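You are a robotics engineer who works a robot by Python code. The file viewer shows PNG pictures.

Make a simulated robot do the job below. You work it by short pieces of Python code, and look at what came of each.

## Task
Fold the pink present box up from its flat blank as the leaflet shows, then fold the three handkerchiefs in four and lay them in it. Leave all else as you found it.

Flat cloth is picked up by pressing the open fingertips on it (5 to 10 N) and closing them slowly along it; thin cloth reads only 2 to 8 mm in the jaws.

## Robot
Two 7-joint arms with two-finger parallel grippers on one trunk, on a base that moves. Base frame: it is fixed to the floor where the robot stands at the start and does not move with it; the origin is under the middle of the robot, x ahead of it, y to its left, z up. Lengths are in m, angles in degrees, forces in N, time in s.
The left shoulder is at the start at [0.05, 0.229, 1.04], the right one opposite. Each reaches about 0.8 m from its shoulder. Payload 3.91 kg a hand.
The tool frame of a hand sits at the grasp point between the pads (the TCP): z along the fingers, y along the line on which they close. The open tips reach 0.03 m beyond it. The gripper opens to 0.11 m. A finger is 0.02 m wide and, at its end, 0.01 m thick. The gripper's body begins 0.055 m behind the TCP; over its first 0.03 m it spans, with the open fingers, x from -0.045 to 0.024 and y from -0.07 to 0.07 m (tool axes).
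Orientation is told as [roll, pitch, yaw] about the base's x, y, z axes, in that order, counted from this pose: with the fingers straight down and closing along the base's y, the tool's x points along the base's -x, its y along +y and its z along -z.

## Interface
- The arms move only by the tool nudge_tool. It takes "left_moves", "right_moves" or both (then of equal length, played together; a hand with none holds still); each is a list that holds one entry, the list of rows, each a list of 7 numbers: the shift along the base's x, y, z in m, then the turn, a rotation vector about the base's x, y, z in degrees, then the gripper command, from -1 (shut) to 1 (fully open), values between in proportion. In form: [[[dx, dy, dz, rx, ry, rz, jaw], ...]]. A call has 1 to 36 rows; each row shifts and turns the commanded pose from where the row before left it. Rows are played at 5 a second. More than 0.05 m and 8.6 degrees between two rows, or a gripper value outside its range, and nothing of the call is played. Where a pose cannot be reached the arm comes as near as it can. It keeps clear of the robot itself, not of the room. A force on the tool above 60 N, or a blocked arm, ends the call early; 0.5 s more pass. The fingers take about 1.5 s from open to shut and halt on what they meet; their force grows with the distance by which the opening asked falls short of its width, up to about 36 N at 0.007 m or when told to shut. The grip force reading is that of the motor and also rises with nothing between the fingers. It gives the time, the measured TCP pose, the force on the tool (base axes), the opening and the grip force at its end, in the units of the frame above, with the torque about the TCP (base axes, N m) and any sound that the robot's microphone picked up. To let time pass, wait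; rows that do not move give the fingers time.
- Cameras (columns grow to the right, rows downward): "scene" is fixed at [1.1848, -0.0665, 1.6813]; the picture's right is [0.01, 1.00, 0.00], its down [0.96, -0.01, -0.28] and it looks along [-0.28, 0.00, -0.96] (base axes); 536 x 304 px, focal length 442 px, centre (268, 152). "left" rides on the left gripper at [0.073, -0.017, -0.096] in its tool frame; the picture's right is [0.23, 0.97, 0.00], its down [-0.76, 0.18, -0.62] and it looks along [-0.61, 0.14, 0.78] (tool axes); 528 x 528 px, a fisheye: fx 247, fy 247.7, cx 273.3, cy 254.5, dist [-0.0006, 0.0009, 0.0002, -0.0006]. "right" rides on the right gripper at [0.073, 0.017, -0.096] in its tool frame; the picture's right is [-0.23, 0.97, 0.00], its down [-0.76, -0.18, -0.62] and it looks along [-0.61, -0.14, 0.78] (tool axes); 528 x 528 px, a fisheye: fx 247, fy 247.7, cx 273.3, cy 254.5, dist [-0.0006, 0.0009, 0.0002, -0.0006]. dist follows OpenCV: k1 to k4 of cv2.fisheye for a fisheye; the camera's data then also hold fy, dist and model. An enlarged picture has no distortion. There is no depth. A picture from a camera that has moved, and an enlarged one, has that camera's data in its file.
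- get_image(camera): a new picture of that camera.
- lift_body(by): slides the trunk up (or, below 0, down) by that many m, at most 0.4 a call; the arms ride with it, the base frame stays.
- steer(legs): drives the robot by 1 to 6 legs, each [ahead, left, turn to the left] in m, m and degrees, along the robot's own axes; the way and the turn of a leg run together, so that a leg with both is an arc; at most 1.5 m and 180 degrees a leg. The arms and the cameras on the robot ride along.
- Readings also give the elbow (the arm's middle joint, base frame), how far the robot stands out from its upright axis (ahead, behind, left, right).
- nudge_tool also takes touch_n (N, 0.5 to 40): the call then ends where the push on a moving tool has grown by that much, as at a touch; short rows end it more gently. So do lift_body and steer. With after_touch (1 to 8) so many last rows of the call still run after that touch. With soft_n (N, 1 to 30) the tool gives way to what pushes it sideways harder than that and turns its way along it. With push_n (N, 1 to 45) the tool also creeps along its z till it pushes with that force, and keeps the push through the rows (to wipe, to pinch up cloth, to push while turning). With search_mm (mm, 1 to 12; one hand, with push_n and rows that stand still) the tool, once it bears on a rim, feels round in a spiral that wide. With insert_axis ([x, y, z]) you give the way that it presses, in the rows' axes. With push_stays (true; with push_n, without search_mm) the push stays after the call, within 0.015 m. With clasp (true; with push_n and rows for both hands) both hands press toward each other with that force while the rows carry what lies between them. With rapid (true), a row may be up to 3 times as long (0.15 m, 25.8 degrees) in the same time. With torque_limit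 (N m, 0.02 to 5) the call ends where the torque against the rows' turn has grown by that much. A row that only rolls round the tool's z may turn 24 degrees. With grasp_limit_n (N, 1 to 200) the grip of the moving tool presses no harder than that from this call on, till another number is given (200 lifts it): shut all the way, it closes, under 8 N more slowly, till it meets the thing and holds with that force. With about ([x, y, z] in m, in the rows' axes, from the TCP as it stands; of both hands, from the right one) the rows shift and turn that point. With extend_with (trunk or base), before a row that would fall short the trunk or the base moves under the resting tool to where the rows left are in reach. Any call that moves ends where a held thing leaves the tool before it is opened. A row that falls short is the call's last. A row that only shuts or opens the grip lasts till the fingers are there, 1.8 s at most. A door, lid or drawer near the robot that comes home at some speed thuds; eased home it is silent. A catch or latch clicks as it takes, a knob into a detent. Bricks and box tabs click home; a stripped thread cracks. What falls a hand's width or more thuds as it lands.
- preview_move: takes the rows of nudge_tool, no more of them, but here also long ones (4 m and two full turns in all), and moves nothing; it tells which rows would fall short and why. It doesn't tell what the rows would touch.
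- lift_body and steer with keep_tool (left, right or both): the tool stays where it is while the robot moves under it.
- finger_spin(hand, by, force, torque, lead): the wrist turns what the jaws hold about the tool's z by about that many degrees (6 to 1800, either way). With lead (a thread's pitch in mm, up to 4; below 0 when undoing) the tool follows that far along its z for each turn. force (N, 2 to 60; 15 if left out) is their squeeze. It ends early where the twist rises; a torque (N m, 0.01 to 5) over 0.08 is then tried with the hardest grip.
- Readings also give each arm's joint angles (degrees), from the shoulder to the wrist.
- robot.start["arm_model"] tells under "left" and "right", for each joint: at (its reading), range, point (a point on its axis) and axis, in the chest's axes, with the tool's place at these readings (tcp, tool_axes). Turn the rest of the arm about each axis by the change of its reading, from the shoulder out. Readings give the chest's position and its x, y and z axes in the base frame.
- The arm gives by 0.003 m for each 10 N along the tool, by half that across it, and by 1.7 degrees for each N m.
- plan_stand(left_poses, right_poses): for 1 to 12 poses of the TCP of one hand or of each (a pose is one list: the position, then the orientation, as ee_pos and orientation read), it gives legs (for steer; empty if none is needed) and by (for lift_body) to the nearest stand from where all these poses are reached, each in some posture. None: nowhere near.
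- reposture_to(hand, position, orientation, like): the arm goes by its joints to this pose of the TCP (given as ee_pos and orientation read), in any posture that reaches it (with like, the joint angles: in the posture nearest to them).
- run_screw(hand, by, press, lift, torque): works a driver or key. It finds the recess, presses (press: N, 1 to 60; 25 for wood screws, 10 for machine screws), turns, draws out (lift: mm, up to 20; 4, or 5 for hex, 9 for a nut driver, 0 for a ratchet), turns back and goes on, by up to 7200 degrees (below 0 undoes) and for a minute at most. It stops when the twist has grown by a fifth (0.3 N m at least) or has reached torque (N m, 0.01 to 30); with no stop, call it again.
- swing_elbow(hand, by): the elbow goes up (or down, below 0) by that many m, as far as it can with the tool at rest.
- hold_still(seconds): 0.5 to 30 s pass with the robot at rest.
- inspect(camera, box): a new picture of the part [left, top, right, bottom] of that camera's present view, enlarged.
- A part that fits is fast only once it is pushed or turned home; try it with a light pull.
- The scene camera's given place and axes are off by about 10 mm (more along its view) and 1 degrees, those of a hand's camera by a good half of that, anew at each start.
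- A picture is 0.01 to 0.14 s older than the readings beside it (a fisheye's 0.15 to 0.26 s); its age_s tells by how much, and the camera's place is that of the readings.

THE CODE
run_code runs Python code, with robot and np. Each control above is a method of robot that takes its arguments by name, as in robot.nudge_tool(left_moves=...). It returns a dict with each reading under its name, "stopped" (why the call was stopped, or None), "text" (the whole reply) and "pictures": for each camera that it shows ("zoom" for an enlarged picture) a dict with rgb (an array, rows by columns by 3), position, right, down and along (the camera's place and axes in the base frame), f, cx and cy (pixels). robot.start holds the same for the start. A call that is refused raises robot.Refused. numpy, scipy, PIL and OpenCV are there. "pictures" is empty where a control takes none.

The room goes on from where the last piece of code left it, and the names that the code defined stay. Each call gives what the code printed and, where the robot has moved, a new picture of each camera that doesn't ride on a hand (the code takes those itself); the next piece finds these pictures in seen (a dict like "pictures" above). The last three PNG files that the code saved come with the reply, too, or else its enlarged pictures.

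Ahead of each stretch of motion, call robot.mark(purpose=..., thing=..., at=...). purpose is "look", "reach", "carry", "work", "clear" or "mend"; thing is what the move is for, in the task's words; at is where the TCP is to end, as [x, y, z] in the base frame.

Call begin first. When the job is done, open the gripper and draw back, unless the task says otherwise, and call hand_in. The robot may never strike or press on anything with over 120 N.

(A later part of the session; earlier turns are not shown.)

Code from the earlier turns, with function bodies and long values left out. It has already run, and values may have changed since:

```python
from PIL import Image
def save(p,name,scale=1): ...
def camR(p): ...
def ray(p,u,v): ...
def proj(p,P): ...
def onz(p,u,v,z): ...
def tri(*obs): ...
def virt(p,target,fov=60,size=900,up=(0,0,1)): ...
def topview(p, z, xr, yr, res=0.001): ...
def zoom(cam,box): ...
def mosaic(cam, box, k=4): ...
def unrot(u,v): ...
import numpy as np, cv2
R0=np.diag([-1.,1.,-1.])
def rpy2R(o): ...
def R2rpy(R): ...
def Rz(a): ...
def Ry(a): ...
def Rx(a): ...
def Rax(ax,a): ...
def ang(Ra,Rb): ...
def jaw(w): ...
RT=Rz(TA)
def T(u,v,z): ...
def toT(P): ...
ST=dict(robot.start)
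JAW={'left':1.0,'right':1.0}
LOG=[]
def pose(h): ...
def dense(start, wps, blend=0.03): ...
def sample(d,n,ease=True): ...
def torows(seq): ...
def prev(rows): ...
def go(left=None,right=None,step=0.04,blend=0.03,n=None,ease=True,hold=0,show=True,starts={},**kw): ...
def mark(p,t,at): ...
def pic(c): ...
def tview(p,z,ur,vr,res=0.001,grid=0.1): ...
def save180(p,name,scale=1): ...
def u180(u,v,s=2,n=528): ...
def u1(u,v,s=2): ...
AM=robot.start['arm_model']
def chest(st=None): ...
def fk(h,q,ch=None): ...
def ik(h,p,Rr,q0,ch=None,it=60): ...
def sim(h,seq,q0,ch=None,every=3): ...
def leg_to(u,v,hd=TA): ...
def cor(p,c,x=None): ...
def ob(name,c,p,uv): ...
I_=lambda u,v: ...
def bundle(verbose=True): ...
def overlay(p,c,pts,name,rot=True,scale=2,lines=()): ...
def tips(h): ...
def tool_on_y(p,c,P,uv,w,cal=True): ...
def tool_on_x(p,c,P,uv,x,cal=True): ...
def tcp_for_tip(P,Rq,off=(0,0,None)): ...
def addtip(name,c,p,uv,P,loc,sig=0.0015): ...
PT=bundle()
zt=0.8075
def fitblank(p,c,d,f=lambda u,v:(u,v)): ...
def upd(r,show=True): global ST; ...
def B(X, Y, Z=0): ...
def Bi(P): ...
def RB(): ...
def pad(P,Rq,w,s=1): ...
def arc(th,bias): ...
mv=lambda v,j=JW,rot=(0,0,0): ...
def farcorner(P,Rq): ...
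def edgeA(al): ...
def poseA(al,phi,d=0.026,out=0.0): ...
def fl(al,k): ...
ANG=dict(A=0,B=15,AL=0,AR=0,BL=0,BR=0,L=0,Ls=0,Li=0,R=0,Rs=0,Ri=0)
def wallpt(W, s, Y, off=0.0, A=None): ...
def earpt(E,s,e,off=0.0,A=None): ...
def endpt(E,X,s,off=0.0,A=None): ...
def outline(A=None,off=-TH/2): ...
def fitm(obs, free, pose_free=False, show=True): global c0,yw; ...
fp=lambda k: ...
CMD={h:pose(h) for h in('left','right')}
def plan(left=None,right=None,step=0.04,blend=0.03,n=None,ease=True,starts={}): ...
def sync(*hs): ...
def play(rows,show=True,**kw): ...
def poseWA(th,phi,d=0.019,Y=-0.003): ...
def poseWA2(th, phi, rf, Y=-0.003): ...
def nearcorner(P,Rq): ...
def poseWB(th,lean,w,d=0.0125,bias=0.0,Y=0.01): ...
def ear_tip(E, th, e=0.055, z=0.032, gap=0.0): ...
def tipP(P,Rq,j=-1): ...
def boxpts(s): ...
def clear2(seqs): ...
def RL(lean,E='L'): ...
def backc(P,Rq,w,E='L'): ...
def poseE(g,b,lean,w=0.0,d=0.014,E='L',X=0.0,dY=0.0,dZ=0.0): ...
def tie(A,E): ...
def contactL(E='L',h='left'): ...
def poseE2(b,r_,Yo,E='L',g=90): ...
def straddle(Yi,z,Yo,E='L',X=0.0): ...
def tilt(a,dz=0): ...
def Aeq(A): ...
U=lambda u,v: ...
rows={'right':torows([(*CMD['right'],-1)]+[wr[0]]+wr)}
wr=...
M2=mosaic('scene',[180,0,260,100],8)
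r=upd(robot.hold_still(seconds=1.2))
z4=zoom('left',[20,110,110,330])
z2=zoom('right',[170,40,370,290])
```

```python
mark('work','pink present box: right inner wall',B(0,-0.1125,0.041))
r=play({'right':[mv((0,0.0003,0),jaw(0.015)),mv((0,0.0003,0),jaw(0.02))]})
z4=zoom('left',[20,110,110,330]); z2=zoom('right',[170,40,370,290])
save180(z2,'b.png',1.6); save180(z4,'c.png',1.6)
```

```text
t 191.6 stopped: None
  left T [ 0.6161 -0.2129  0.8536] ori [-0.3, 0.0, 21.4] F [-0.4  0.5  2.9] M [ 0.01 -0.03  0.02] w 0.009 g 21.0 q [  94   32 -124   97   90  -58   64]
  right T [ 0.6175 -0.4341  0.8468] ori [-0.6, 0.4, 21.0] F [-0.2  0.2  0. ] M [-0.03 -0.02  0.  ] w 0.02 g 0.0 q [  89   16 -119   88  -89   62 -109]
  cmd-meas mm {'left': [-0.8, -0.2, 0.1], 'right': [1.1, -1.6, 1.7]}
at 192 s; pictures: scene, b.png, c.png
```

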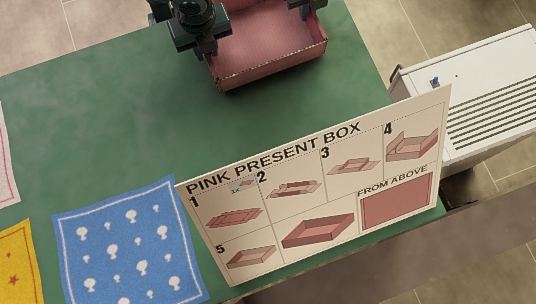

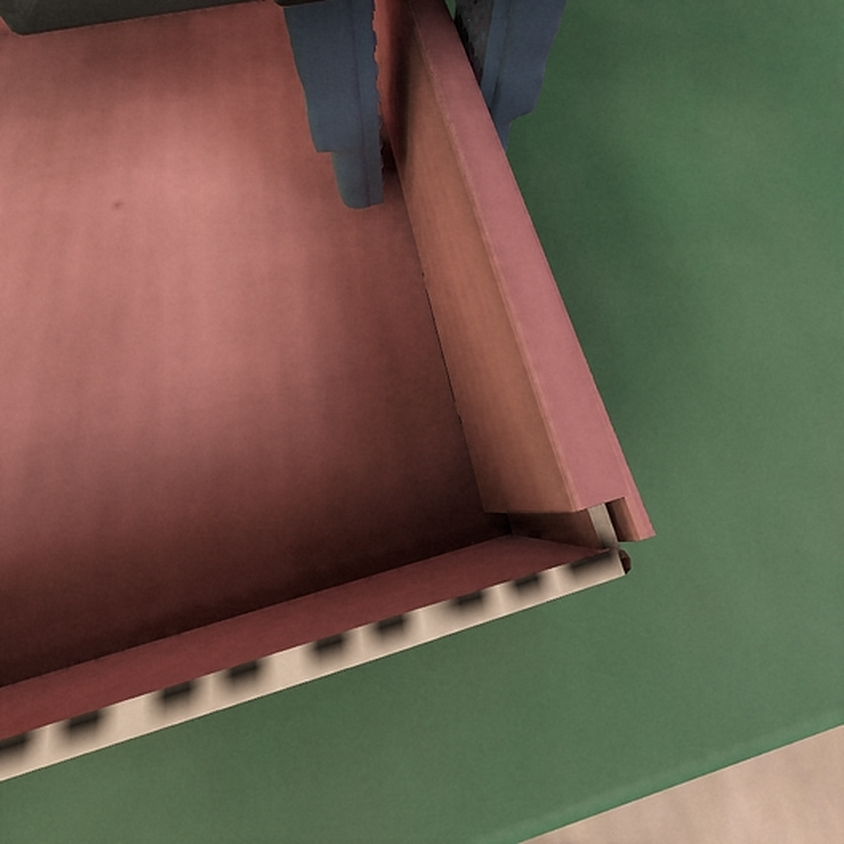

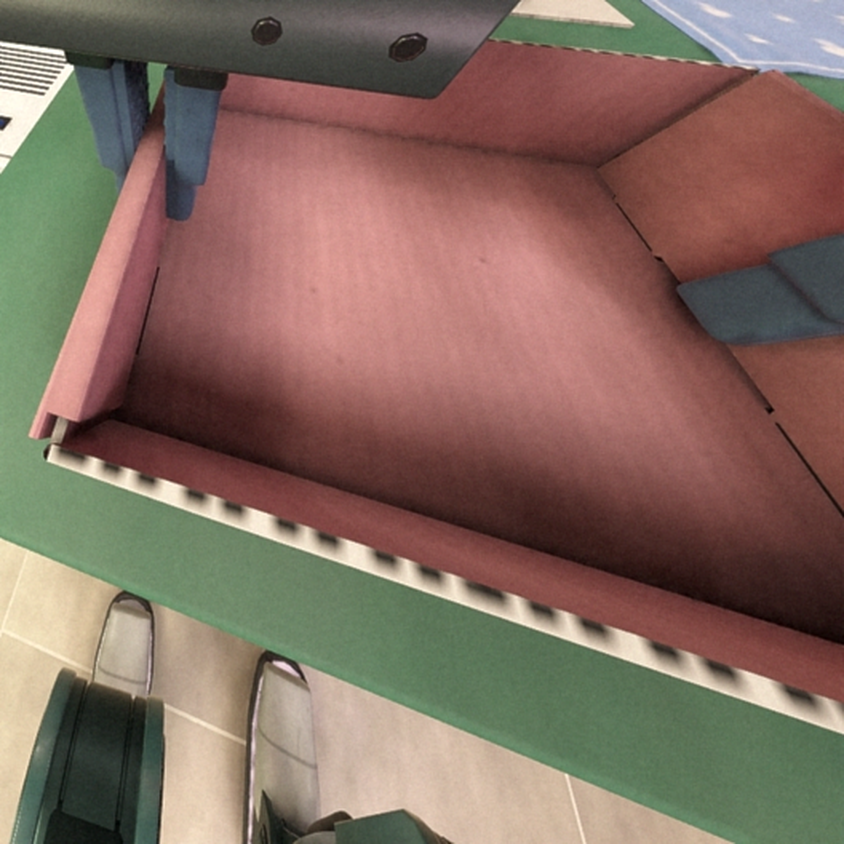

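```python
Rv=RL(0,'R')
wr=[tipP((0,-0.1128,0.040),Rv,jaw(0.02)),tipP((0,-0.1128,0.066),Rv,jaw(0.02)),tipP((0,-0.1122,0.078),Rv,jaw(0.02)),tipP((0,-0.111,0.080),Rv,jaw(0.008)),tipP((0,-0.1095,0.078),Rv,-1),tipP((0,-0.1095,0.075),Rv,-1)]
mark('reach','pink present box: top of the right inner wall',wr[-1][0])
r=play({'right':torows([(*CMD['right'],JAW['right'])]+wr)},grasp_limit_n=200)
print(Bi(pose('right')[0]))
if ST['right_width']<0.003:
    wr=[tipP((0,-0.1095,z),Rv,-1) for z in(0.072,0.069,0.066,0.063,0.060)]
    mark('work','pink present box: right tabs',wr[-1][0])
    r=play({'right':torows([(*CMD['right'],JAW['right'])]+wr)},touch_n=18)
    print(Bi(pose('right')[0]))
z4=zoom('left',[20,110,110,330]); z2=zoom('right',[170,40,370,290])
save180(z2,'b.png',1.6); save180(z4,'c.png',1.6)
```

```text
t 193.0 stopped: None
  left T [ 0.6161 -0.2129  0.8536] ori [-0.3, 0.0, 21.3] F [-0.1  0.9  2.9] M [0.04 0.   0.04] w 0.009 g 20.8 q [  94   32 -124   97   90  -58   64]
  right T [ 0.6177 -0.4311  0.9064] ori [-0.6, 0.2, 21.1] F [-0.2 -0.2  0. ] M [ 0.01 -0.01 -0.02] w 0.0 g 24.9 q [  95   18 -115   92  -86   67 -109]
  cmd-meas mm {'left': [-0.8, -0.2, 0.1], 'right': [0.9, -1.2, 1.1]}
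[-0.0009 -0.1083  0.0989]
t 194.9 stopped: stopped in row 5 (right hand): the force on the tool changed by as much as was asked; the commanded pose now lies on the row's line, as far along as the tool got
  > heard: click, click
  left T [ 0.6161 -0.213   0.8536] ori [-0.3, 0.0, 21.4] F [0.6 1.4 2.7] M [0.05 0.   0.08] w 0.009 g 21.0 q [  94   32 -124   96   90  -58   64]
  right T [ 0.6181 -0.43    0.8992] ori [-0.6, 0.1, 21.1] F [-0.8 -0.5  3.8] M [-0.09 -0.03 -0.02] w 0.0 g 25.1 q [  94   18 -115   92  -86   67 -109]
  cmd-meas mm {'left': [0.0, 0.0, 0.0], 'right': [0.0, 0.0, 0.0]}
[-0.0005 -0.1073  0.0917]
at 195 s; pictures: scene, b.png, c.png
```

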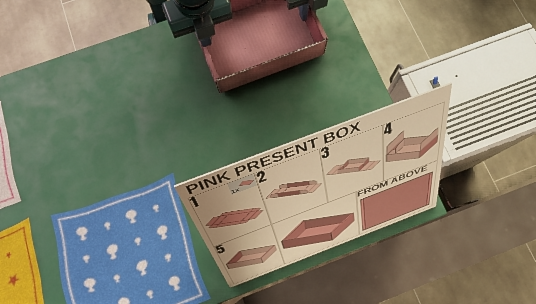

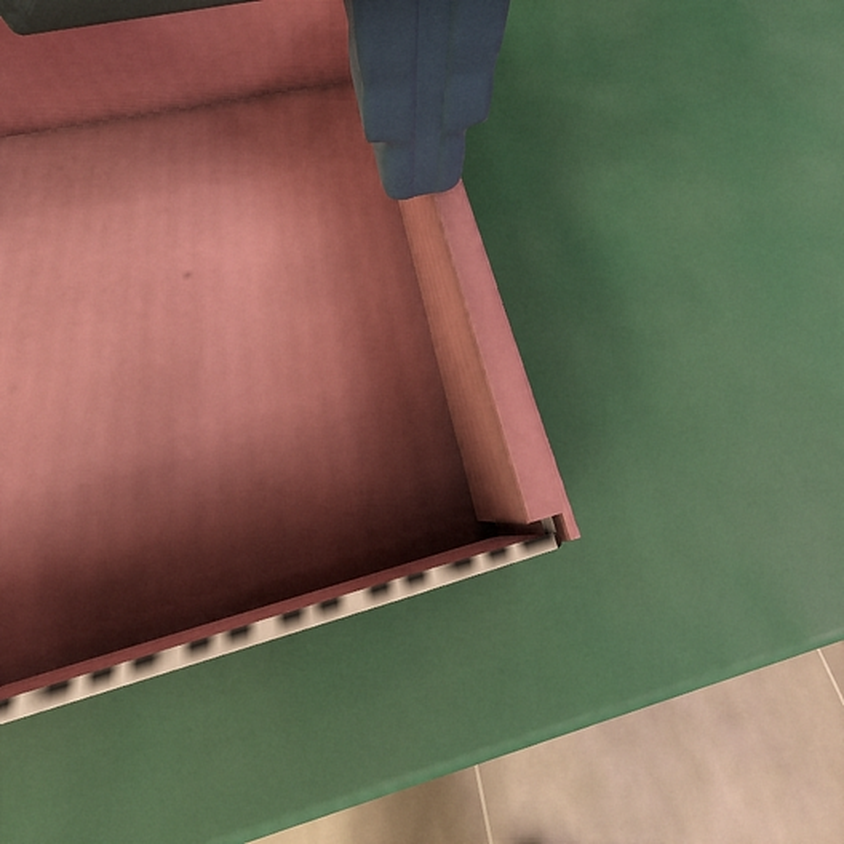

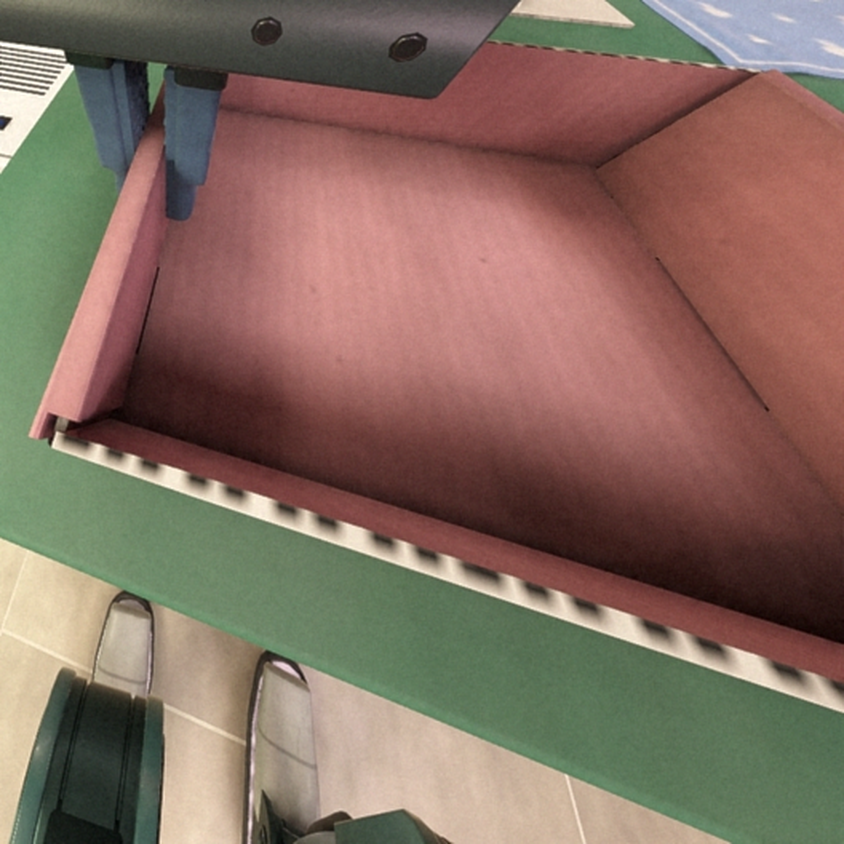

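```python
ANG.update(R=90,Rs=90,Ri=90,A=90,B=90,AR=90,BR=90)
MB=mosaic('scene',[0,150,240,304],5); save(MB,'a.png')
z=zoom('scene',[40,190,130,245]); save(z,'b.png',2)
print(ST['text'])
print({k:np.round(toT(v),3) if np.ndim(v)==1 else v for k,v in PT.items()} if isinstance(PT,dict) else PT)
```

```text
time_s: 194.9
left_ee_pos: [0.6517, 0.014, 0.8536]
left_orientation: [-0.3, 0.0, 21.4]
left_wrist_force: [0.1, 1.5, 2.7]
left_moment: [0.05, 0.02, 0.08]
left_width: 0.009
left_grip_force: 21.0
left_joint angles: [94.0, 32.3, -124.0, 96.5, 90.0, -57.7, 64.2]
left_elbow: [0.452, 0.1729, 1.2028]
right_ee_pos: [0.7289, -0.1889, 0.8992]
right_orientation: [-0.6, 0.1, 21.1]
right_wrist_force: [-0.6, -0.8, 3.8]
right_moment: [-0.07, -0.06, -0.02]
right_width: 0.0
right_grip_force: 25.1
right_joint angles: [94.4, 18.0, -115.3, 91.5, -86.2, 66.7, -108.9]
right_elbow: [0.719, -0.462, 1.21]
right joints allow a turn about the tool's z of: [280.0, -60.0]
trunk travel left (down, up): [-0.415, 0.088]
robot x, y, heading: [0.2852, -0.2971, 20.7]
stands out: [0.5, 0.3, 0.45, 0.38]
chest position: [0.2829, -0.2955, 1.1951]
chest axes: [[0.9372, 0.3488, 0.0005], [-0.3488, 0.9372, 0.0], [-0.0005, -0.0002, 1.0]]
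heard: click, click
stops so far: 1, the hardest at 60 N
stopped in row 5 (right hand): the force on the tool changed by as much as was asked; the commanded pose now lies on the row's line, as far along as the tool got
{'BL': array([ 0.535, -0.249,  0.815]), 'BR': array([ 0.545, -0.667,  0.809]), 'TL': array([ 0.683, -0.247,  1.073]), 'TR': array([ 0.691, -0.664,  1.071]), 'blNL': array([ 0.831, -0.582,  0.809]), 'blNR': array([ 0.826, -0.828,  0.809]), 'eL1': array([ 0.817, -0.574,  0.811]), 'eL2': array([ 0.973, -0.571,  0.811]), 'eR1': array([ 0.808, -0.079,  0.811]), 'eR2': array([ 0.963, -0.075,  0.81 ]), 'ear1': array([ 0.747, -0.158,  0.811]), 'ear2': array([ 0.758, -0.133,  0.811]), 'ear3': array([ 0.795, -0.133,  0.811]), 'earC': array([ 1.015, -0.129,  0.811]), 'earC2': array([ 1.028, -0.154,  0.811]), 'earD': array([ 1.022, -0.516,  0.811]), 'earD2': array([ 1.034, -0.493,  0.81 ]), 'oR1': array([ 0.802, -0.145,  0.811]), 'sB': array([ 0.743, -0.212,  0.811]), 'sC': array([ 1.034, -0.206,  0.81 ]), 'sD': array([ 1.038, -0.437,  0.811]), 'sl1a': array([ 0.831, -0.437,  0.811]), 'sl1b': array([ 0.865, -0.436,  0.811]), 'sl3a': array([ 0.827, -0.215,  0.811]), 'sl3b': array([ 0.861, -0.214,  0.811]), 'sl4a': array([ 0.915, -0.213,  0.811]), 'sl4b': array([ 0.949, -0.212,  0.811]), 'stB2': array([ 0.726, -0.245,  0.811]), 'tabFL': array([ 1.091, -0.115,  0.808]), 'tabFR': array([ 1.093, -1.143,  0.806]), 'tabNL': array([ 0.5  , -0.116,  0.807]), 'wFL': array([ 0.778, -0.878,  0.809]), 'yFL': array([ 1.065, -0.878,  0.809]), 'yFR': array([ 1.061, -1.123,  0.809]), 'yNL': array([ 0.816, -0.871,  0.809])}
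at 195 s; pictures: a.png, b.png
```

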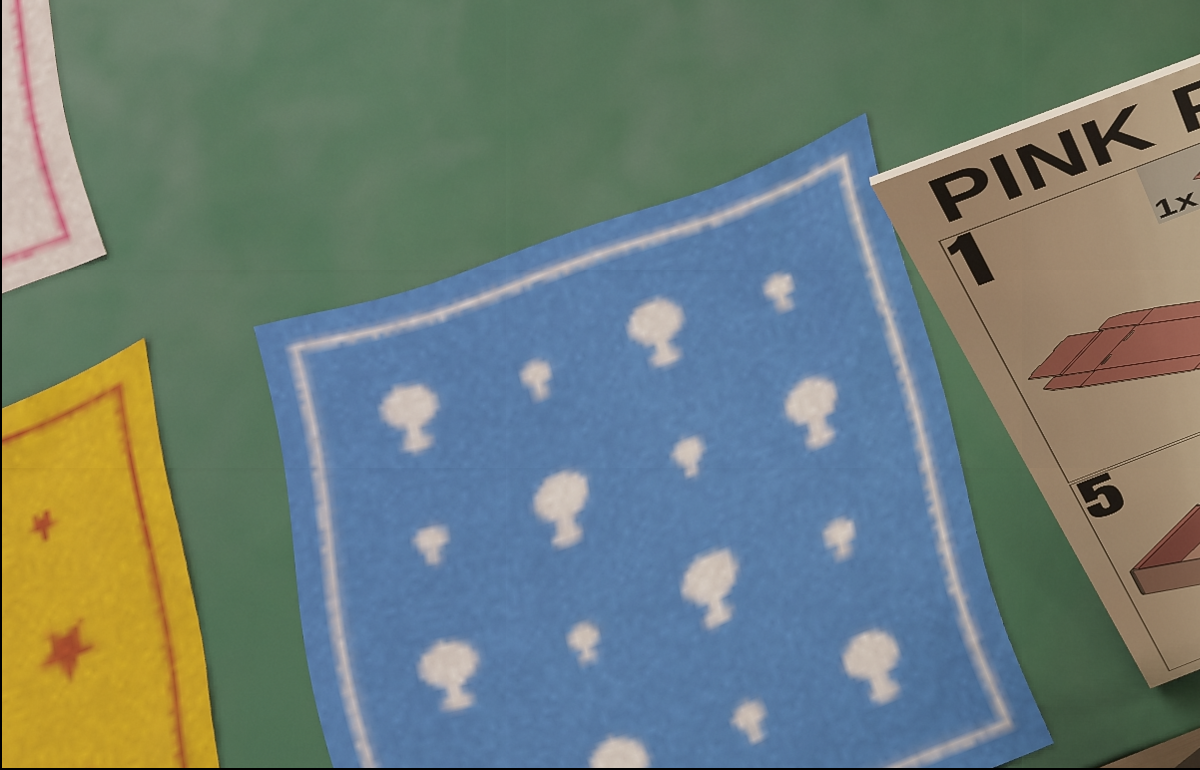

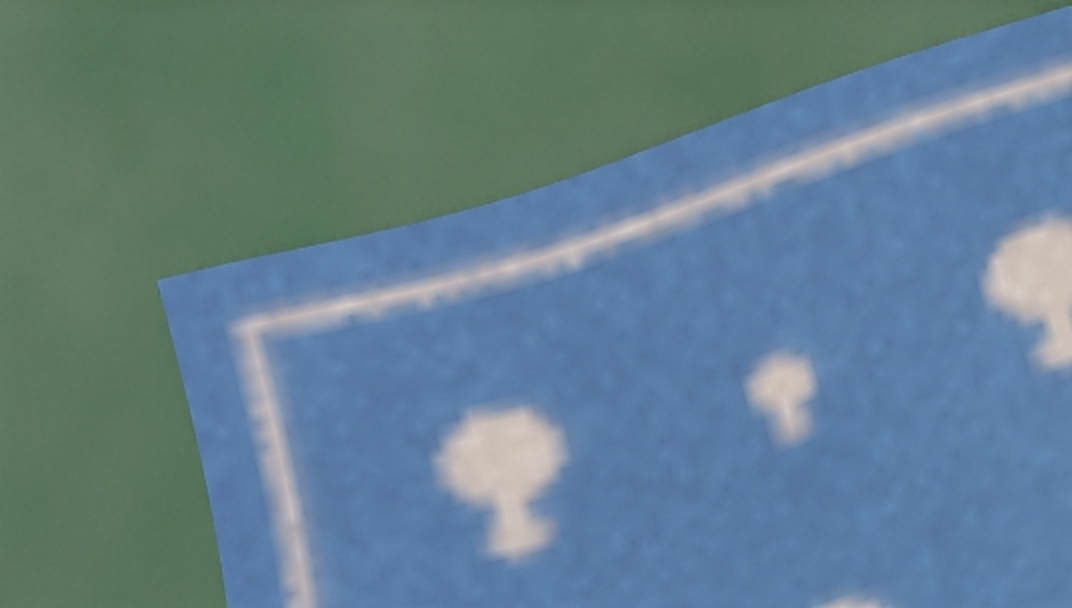

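```python
for h in('left','right'): print(h,AM[h]['range']); print(toT(fk(h,ST[h+'_joint angles'])[2]).round(3))
print([ (round(l['time_s']),l['stands out'],l['chest position'][2]) for l in LOG[:6]], robot.start['stands out'])
RY=lambda a:RT@Rz(a)@R0
def chs(u,v,z=1.2,hd=0): return (T(u,v,z),RT@Rz(hd))
def tryik(h,p,Rq,ch,q0=None):
    q,e=ik(h,p,Rq,ST[h+'_joint angles'] if q0 is None else q0,ch,it=150); return q,e
for ub,vb,zb in((0.20,-0.70,1.2),(0.25,-0.70,1.2),(0.25,-0.80,1.2),(0.25,-0.80,1.12)):
    print('base',ub,vb,zb)
    for nm,h,p,a in(('blL','left',(0.857,-0.596,0.832),-90),('blR','right',(0.853,-0.815,0.832),-90),('yL','left',(0.843,-0.885,0.832),-90),('yR','right',(0.84,-1.11,0.832),-90),('wL','left',(0.56,-0.88,0.832),-90),('wR','right',(0.56,-1.10,0.832),-90),('box','left',(0.62,-0.27,0.84),0),('hi','left',(0.62,-0.6,1.07),-90),('hi','right',(0.62,-0.82,1.07),-90)):
        q,e=tryik(h,T(*p),RY(a),chs(ub,vb,zb)); print('  ',nm,h,q.round(0),round(e,4))
```

```text
left [[-66.0, 170.0], [-23.0, 147.0], [-147.0, 147.0], [2.0, 144.0], [-164.0, 164.0], [-115.0, 115.0], [-172.0, 172.0]]
[[ 0.212 -0.211  1.195]
 [ 0.212 -0.146  1.195]
 [ 0.291 -0.096  1.201]
 [ 0.483  0.006  1.203]
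 [ 0.538 -0.058  1.152]
 [ 0.616 -0.212  1.044]
 [ 0.616 -0.212  0.989]]
right [[-66.0, 170.0], [-23.0, 147.0], [-147.0, 147.0], [2.0, 144.0], [-164.0, 164.0], [-115.0, 115.0], [-172.0, 172.0]]
[[ 0.213 -0.54   1.195]
 [ 0.213 -0.604  1.195]
 [ 0.301 -0.633  1.202]
 [ 0.514 -0.682  1.21 ]
 [ 0.56  -0.605  1.172]
 [ 0.618 -0.427  1.089]
 [ 0.618 -0.428  1.034]]
[(3, [0.54, 0.3, 0.47, 0.48], 1.0407), (6, [0.54, 0.3, 0.46, 0.48], 1.2592), (10, [0.54, 0.3, 0.46, 0.48], 1.2593), (14, [0.62, 0.3, 0.3, 0.58], 1.2594), (15, [0.59, 0.3, 0.3, 0.59], 1.2591), (17, [0.59, 0.3, 0.3, 0.59], 1.2591)] [0.5, 0.3, 0.46, 0.52]
base 0.2 -0.7 1.2
   blL left [  73.  -10. -110.    3.  107.  -71.  -77.] 0.0285
   blR right [  73.   -9. -111.    2.  -72.   71.  -78.] 0.0231
   yL left [  76.  -19. -131.   15.  124.  -65.  -45.] 0.1714
   yR right [  75.   23. -113.   13.  -64.   68. -101.] 0.0268
   wL left [  79.  -22. -114.   62.   90.  -67.   -3.] 0.0
   wR right [  96.   74. -132.  107. -100.   55.  -55.] 0.0
   box left [  97.   67. -132.   92.   92.  -54.   23.] 0.0
   hi left [ 114.   31. -107.  107.  108.  -80.  -19.] 0.0
   hi right [ 117.   34. -112.  108.  -70.   78.  -22.] 0.0
base 0.25 -0.7 1.2
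   blL left [  78.    2. -112.   31.  103.  -68.  -61.] 0.0
   blR right [  80.    5. -114.   36.  -75.   67.  -60.] 0.0
   yL left [  72.  -20. -105.   18.   90.  -65.  -41.] 0.1473
   yR right [  79.   32. -115.   33.  -68.   66.  -92.] 0.0
   wL left [  80.  -22. -116.   72.   87.  -66.    7.] 0.0
   wR right [  98.   83. -135.  116. -107.   56.  -52.] 0.0
   box left [ 101.   75. -136.  102.   85.  -55.   27.] 0.0
   hi left [ 116.   34. -107.  118.  108.  -79.  -11.] 0.0
   hi right [ 120.   37. -111.  119.  -70.   77.  -14.] 0.0
base 0.25 -0.8 1.2
   blL left [  80.   16. -113.   41.  103.  -66.  -66.] 0.0
   blR right [  73.  -18. -112.    5.  -75.   72.  -66.] 0.0082
   yL left [  73.  -19. -103.   13.   92.  -70.  -52.] 0.0694
   yR right [  82.   29. -116.   48.  -74.   63.  -74.] 0.0
   wL left [  87.   -7. -121.   95.   84.  -60.   14.] 0.0
   wR right [  93.   68. -133.  124. -114.   57.  -27.] 0.0
   box left [ 100.   80. -135.   87.   95.  -55.    5.] 0.0
   hi left [ 121.   52. -114.  123.  106.  -82.  -24.] 0.0
   hi right [ 117.   18. -107.  109.  -68.   75.   -6.] 0.0
base 0.25 -0.8 1.12
   blL left [  89.   21. -112.   52.  104.  -72.  -61.] 0.0
   blR right [  86.   -8. -112.   29.  -73.   76.  -55.] 0.0
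   yL left [  81.  -20. -105.   15.   99.  -78.  -52.] 0.0613
   yR right [  92.   34. -117.   57.  -74.   70.  -70.] 0.0
   wL left [  96.   -4. -113.  102.   91.  -66.   14.] 0.0
   wR right [ 107.   75. -131.  132. -104.   69.  -32.] 0.0
   box left [ 114.   87. -132.   93.   90.  -72.    6.] 0.0
   hi left [ 127.   51. -106.  118.  116.  -92.  -27.] 0.0
   hi right [ 125.   19. -103.  104.  -58.   82.  -11.] 0.0
at 195 s; pictures: none, as the robot has not moved
```

```python
pr=pic('right'); pl=pic('left'); save180(pr,'a.png',2); save180(pl,'b.png',2)
z1=zoom('left',[0,100,150,330]); save180(z1,'c.png',1.6)
```

```text
at 195 s; pictures: a.png, b.png, c.png
```

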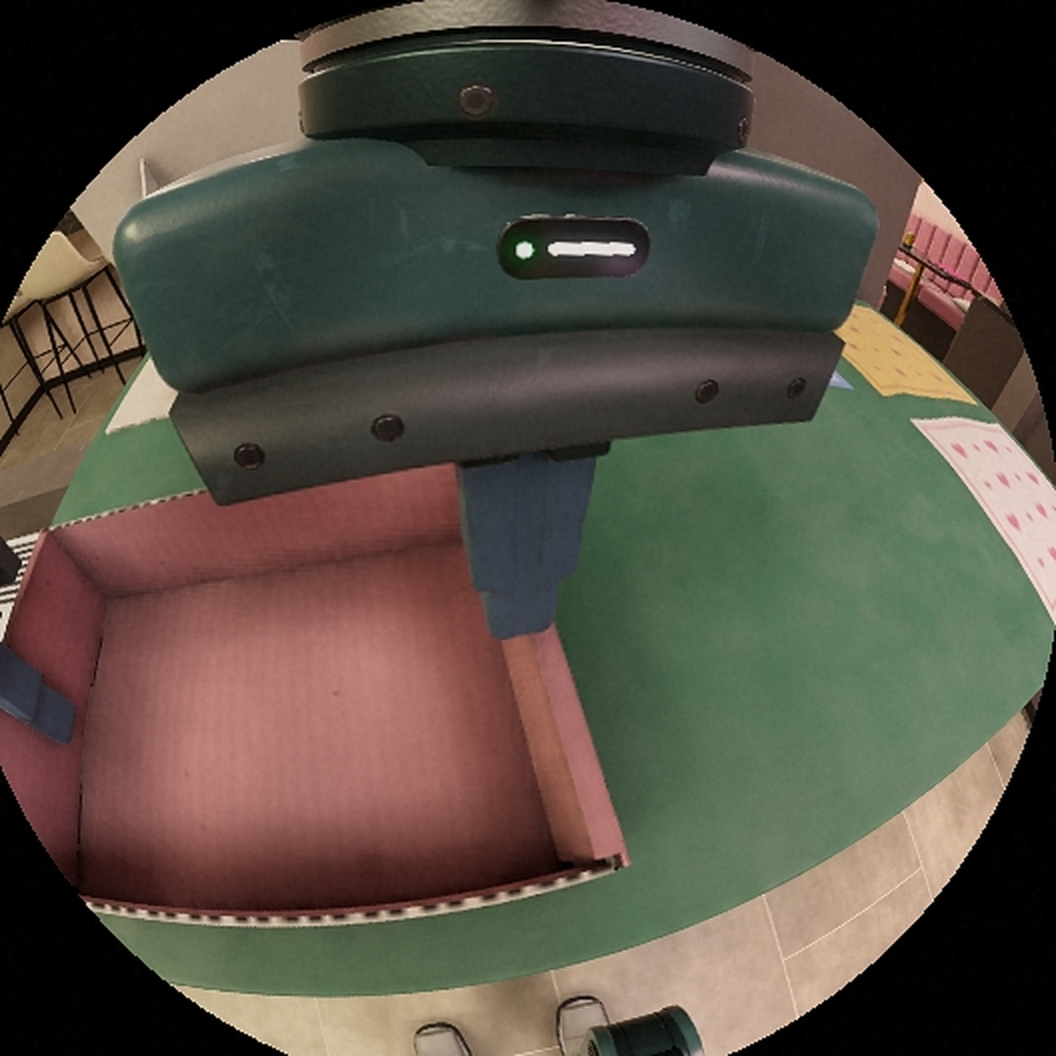

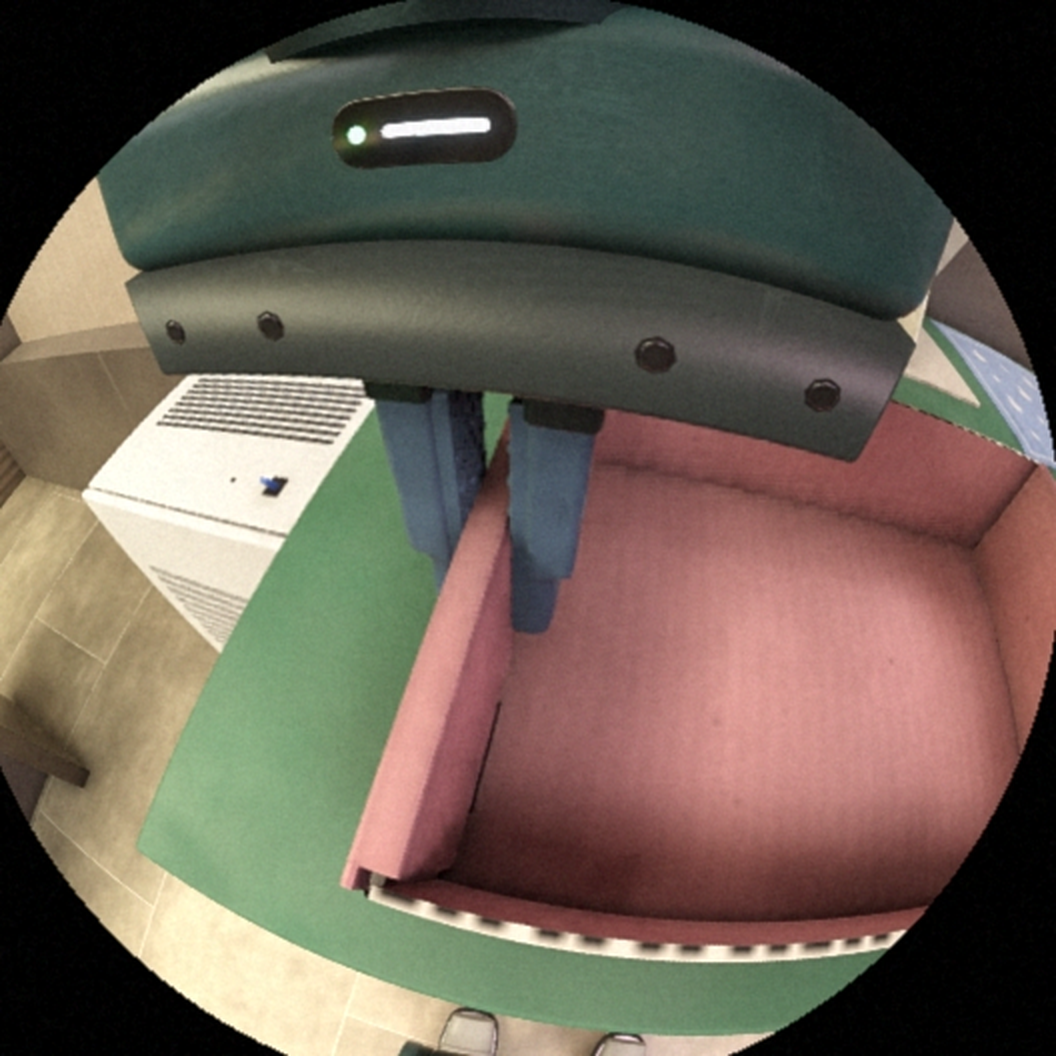

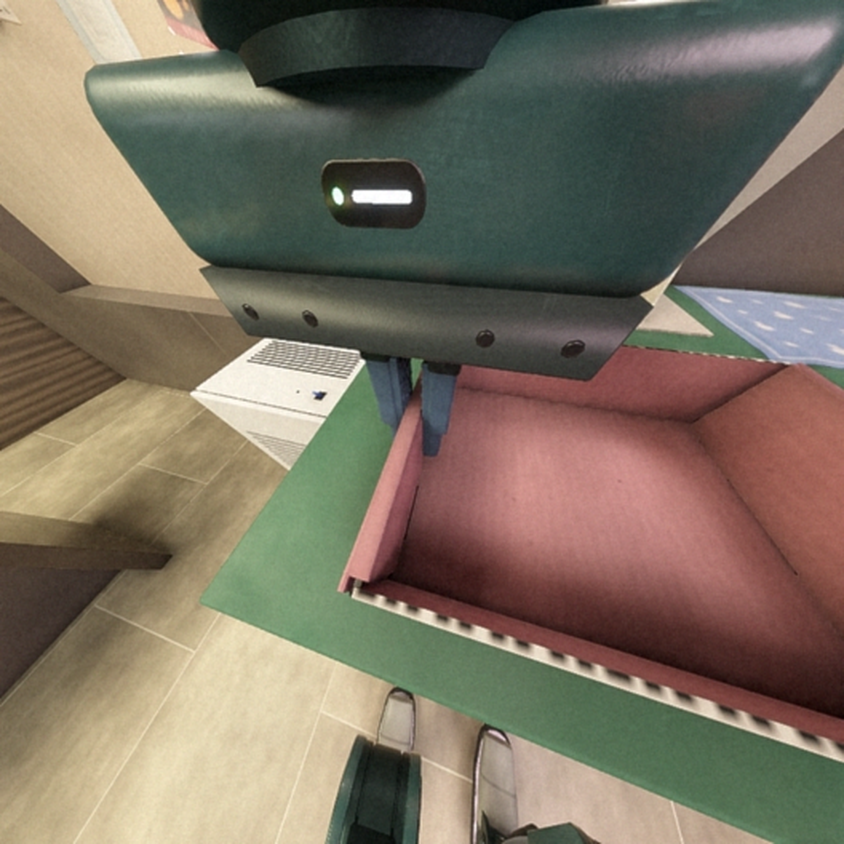

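```python
print('toe L',toT(tri((cor(pr,'right'),*u180(437,1023)),(cor(pl,'left'),*u180(470,1009)))[0]).round(3))
print('toe R',toT(tri((cor(pr,'right'),*u180(580,997)),(cor(pl,'left'),*u180(622,1035)))[0]).round(3))
for z in(0.45,0.55,0.65): print('knee R',z,[toT(onz(cor(pr,'right'),*u180(*a),z)).round(3) for a in((590,1030),(680,1008))],'knee L',[toT(onz(cor(z1,'left'),*u180(*a,1.6),z)).round(3) for a in((357,737),(418,755))])
for a in((912,419),(1005,421),(1054,620)): print('white',toT(onz(cor(pr,'right'),*u180(*a),zt+0.002)).round(3))
for a in((256,326),(866,114),(1052,743),(146,339),(106,255)): print('scene',toT(onz(cor(MB,'scene'),*a,zt+0.002)).round(4))
def ps(L,R):
    f=lambda P:[[*map(float,p),*map(float,R2rpy(Rq))] for p,Rq in P]
    r=robot.plan_stand(left_poses=f(L),right_poses=f(R)); print(r['text'])
ps([(T(0.857,-0.596,0.832),RY(-90))],[(T(0.853,-0.815,0.832),RY(-90))])
```

```text
toe L [ 0.261 -0.234  0.004]
toe R [ 0.268 -0.497  0.033]
knee R 0.45 [array([ 0.34, -0.46,  0.45]), array([ 0.33 , -0.557,  0.45 ])] knee L [array([ 0.341, -0.188,  0.45 ]), array([ 0.349, -0.277,  0.45 ])]
knee R 0.55 [array([ 0.376, -0.45 ,  0.55 ]), array([ 0.368, -0.53 ,  0.55 ])] knee L [array([ 0.382, -0.198,  0.55 ]), array([ 0.388, -0.268,  0.55 ])]
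knee R 0.65 [array([ 0.412, -0.441,  0.65 ]), array([ 0.406, -0.503,  0.65 ])] knee L [array([ 0.423, -0.207,  0.65 ]), array([ 0.428, -0.26 ,  0.65 ])]
white [ 0.763 -0.864  0.81 ]
white [ 0.76  -1.123  0.81 ]
white [ 0.529 -0.855  0.81 ]
scene [ 0.8261 -0.8289  0.8095]
scene [ 0.8306 -0.5821  0.8095]
scene [ 1.0808 -0.5894  0.8095]
scene [ 0.8158 -0.8701  0.8095]
scene [ 0.7779 -0.8776  0.8095]
legs: [[0.15, -0.3, 0.0]]
by: -0.2
at 195 s; pictures: scene
```

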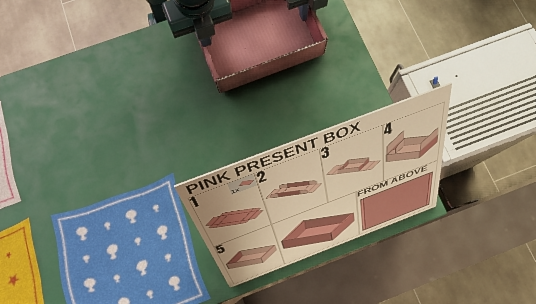

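```python
pL,RL_=CMD['left']; pR,RR_=CMD['right']
up=lambda p,d:np.asarray(p)+np.array([0,0,d])
wl=[(up(pL,0.0),RL_,jaw(0.024)),(up(pL,0.065),RL_,jaw(0.028)),(T(0.63,-0.25,0.965),RY(-50),jaw(0.04))]
wr=[(up(pR,0.02),RR_,-1),(T(0.625,-0.47,0.965),RY(-50),jaw(0.04))]
rl,sl=plan(left=wl[1:],starts={'left':wl[0]},n=11)
rr,sr=plan(right=wr,n=13)
rows={'left':[[0,0,0,0,0,0,jaw(0.018)],[0,0,0,0,0,0,jaw(0.024)]]+rl['left'],'right':rr['right']}
seqs={'left':[wl[0]]*2+sl['left'],'right':sr['right']}
print(clear2(seqs).round(3),prev(rows))
print([round(max(np.linalg.norm(x[3:6]) for x in rows[h]),1) for h in rows],[ (round(toT(s[0])[2],3),round(R2rpy(s[1])[2])) for s in seqs['left']])
```

```text
[0.067 0.067 0.07  0.071 0.075 0.075 0.071 0.069 0.072 0.076 0.066 0.057 0.054 0.054] every row is in reach
[np.float64(6.8), np.float64(4.8)] [(np.float64(0.854), 21), (np.float64(0.854), 21), (np.float64(0.854), 21), (np.float64(0.867), 21), (np.float64(0.897), 21), (np.float64(0.921), 18), (np.float64(0.927), 12), (np.float64(0.934), 5), (np.float64(0.94), -2), (np.float64(0.946), -9), (np.float64(0.952), -15), (np.float64(0.958), -22), (np.float64(0.963), -27), (np.float64(0.965), -30)]
at 195 s; pictures: scene
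```

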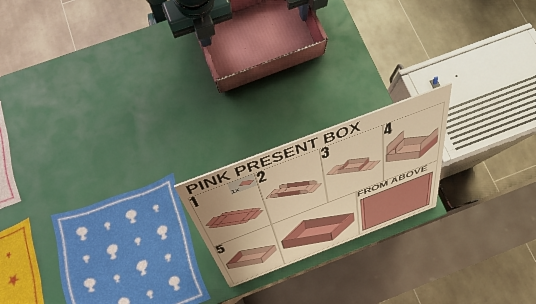

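```python
mark('clear','pink present box',wl[-1][0])
r=play(rows,grasp_limit_n=200)
pl=pic('left'); M=mosaic('scene',[110,0,370,130],4); save(M,'a.png'); save180(pl,'b.png',2)
```

```text
t 197.9 stopped: None
  left T [ 0.6305 -0.2508  0.9639] ori [0.0, 0.2, -29.6] F [-0.1  0.  -0.2] M [-0.   -0.01  0.  ] w 0.0396 g 0.1 q [ 103   30 -115   97   99  -71   13]
  right T [ 0.6245 -0.4708  0.9638] ori [0.0, 0.3, -29.9] F [-0.4  0.  -0.1] M [-0.03 -0.04 -0.01] w 0.0384 g 0.0 q [ 103   26 -114   97  -80   70  -63]
  cmd-meas mm {'left': [-0.5, 0.8, 1.1], 'right': [0.5, 0.8, 1.2]}
at 198 s; pictures: scene, a.png, b.png
```

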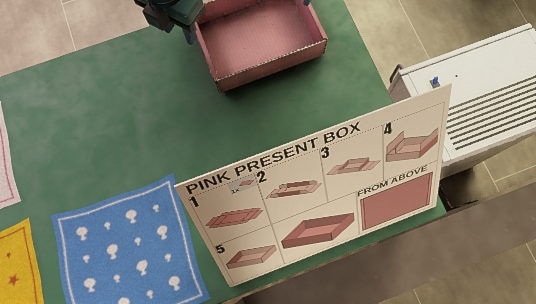

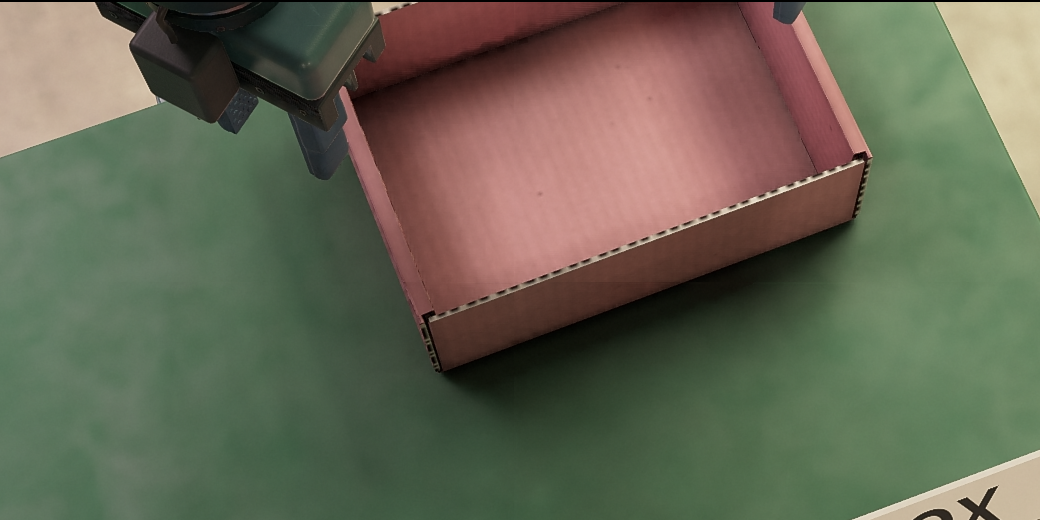

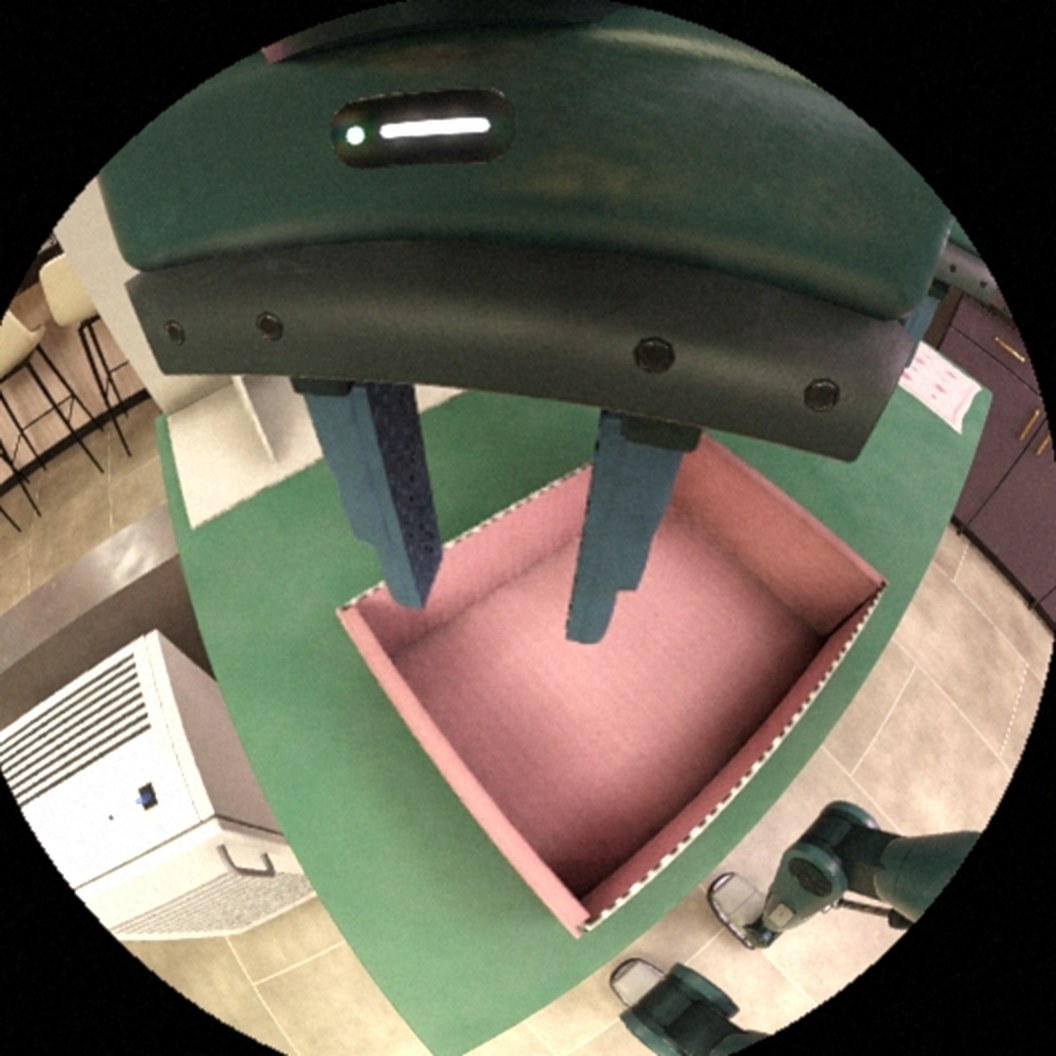

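```python
leg=leg_to(0.272,-0.70); print(leg)
mark('reach','blue handkerchief',T(0.738,-0.573,0.965))
r=upd(robot.steer(legs=[leg])); sync()
x,y,h=ST['robot x, y, heading']; print(toT([x,y,0]),h)
MB=mosaic('scene',[0,150,240,304],5)
tv=tview(cor(MB,'scene'),zt+0.002,(0.78,1.1),(-0.92,-0.54),res=0.0004,grid=0.05); Image.fromarray(tv).save('a.png')
pl=pic('left'); pr=pic('right'); save180(pl,'b.png',2); save180(pr,'c.png',2)
```

```text
[0.106462807693514, -0.32278139548300144, -0.3999999999999986]
t 201.4 stopped: None
  left T [ 0.7386 -0.5786  0.9641] ori [0.0, 0.2, -29.7] F [-0.2 -0.  -0.1] M [ 0.01 -0.01  0.  ] w 0.0396 g 0.1 q [ 103   30 -115   97   99  -71   13]
  right T [ 0.7319 -0.7984  0.9637] ori [0.0, 0.2, -30.0] F [-0.2  0.3 -0.2] M [-0.05 -0.04 -0.01] w 0.0384 g 0.0 q [ 103   26 -114   97  -80   70  -63]
[ 0.2728 -0.7041  0.    ] 20.3
at 201 s; pictures: scene, a.png, b.png, c.png
```

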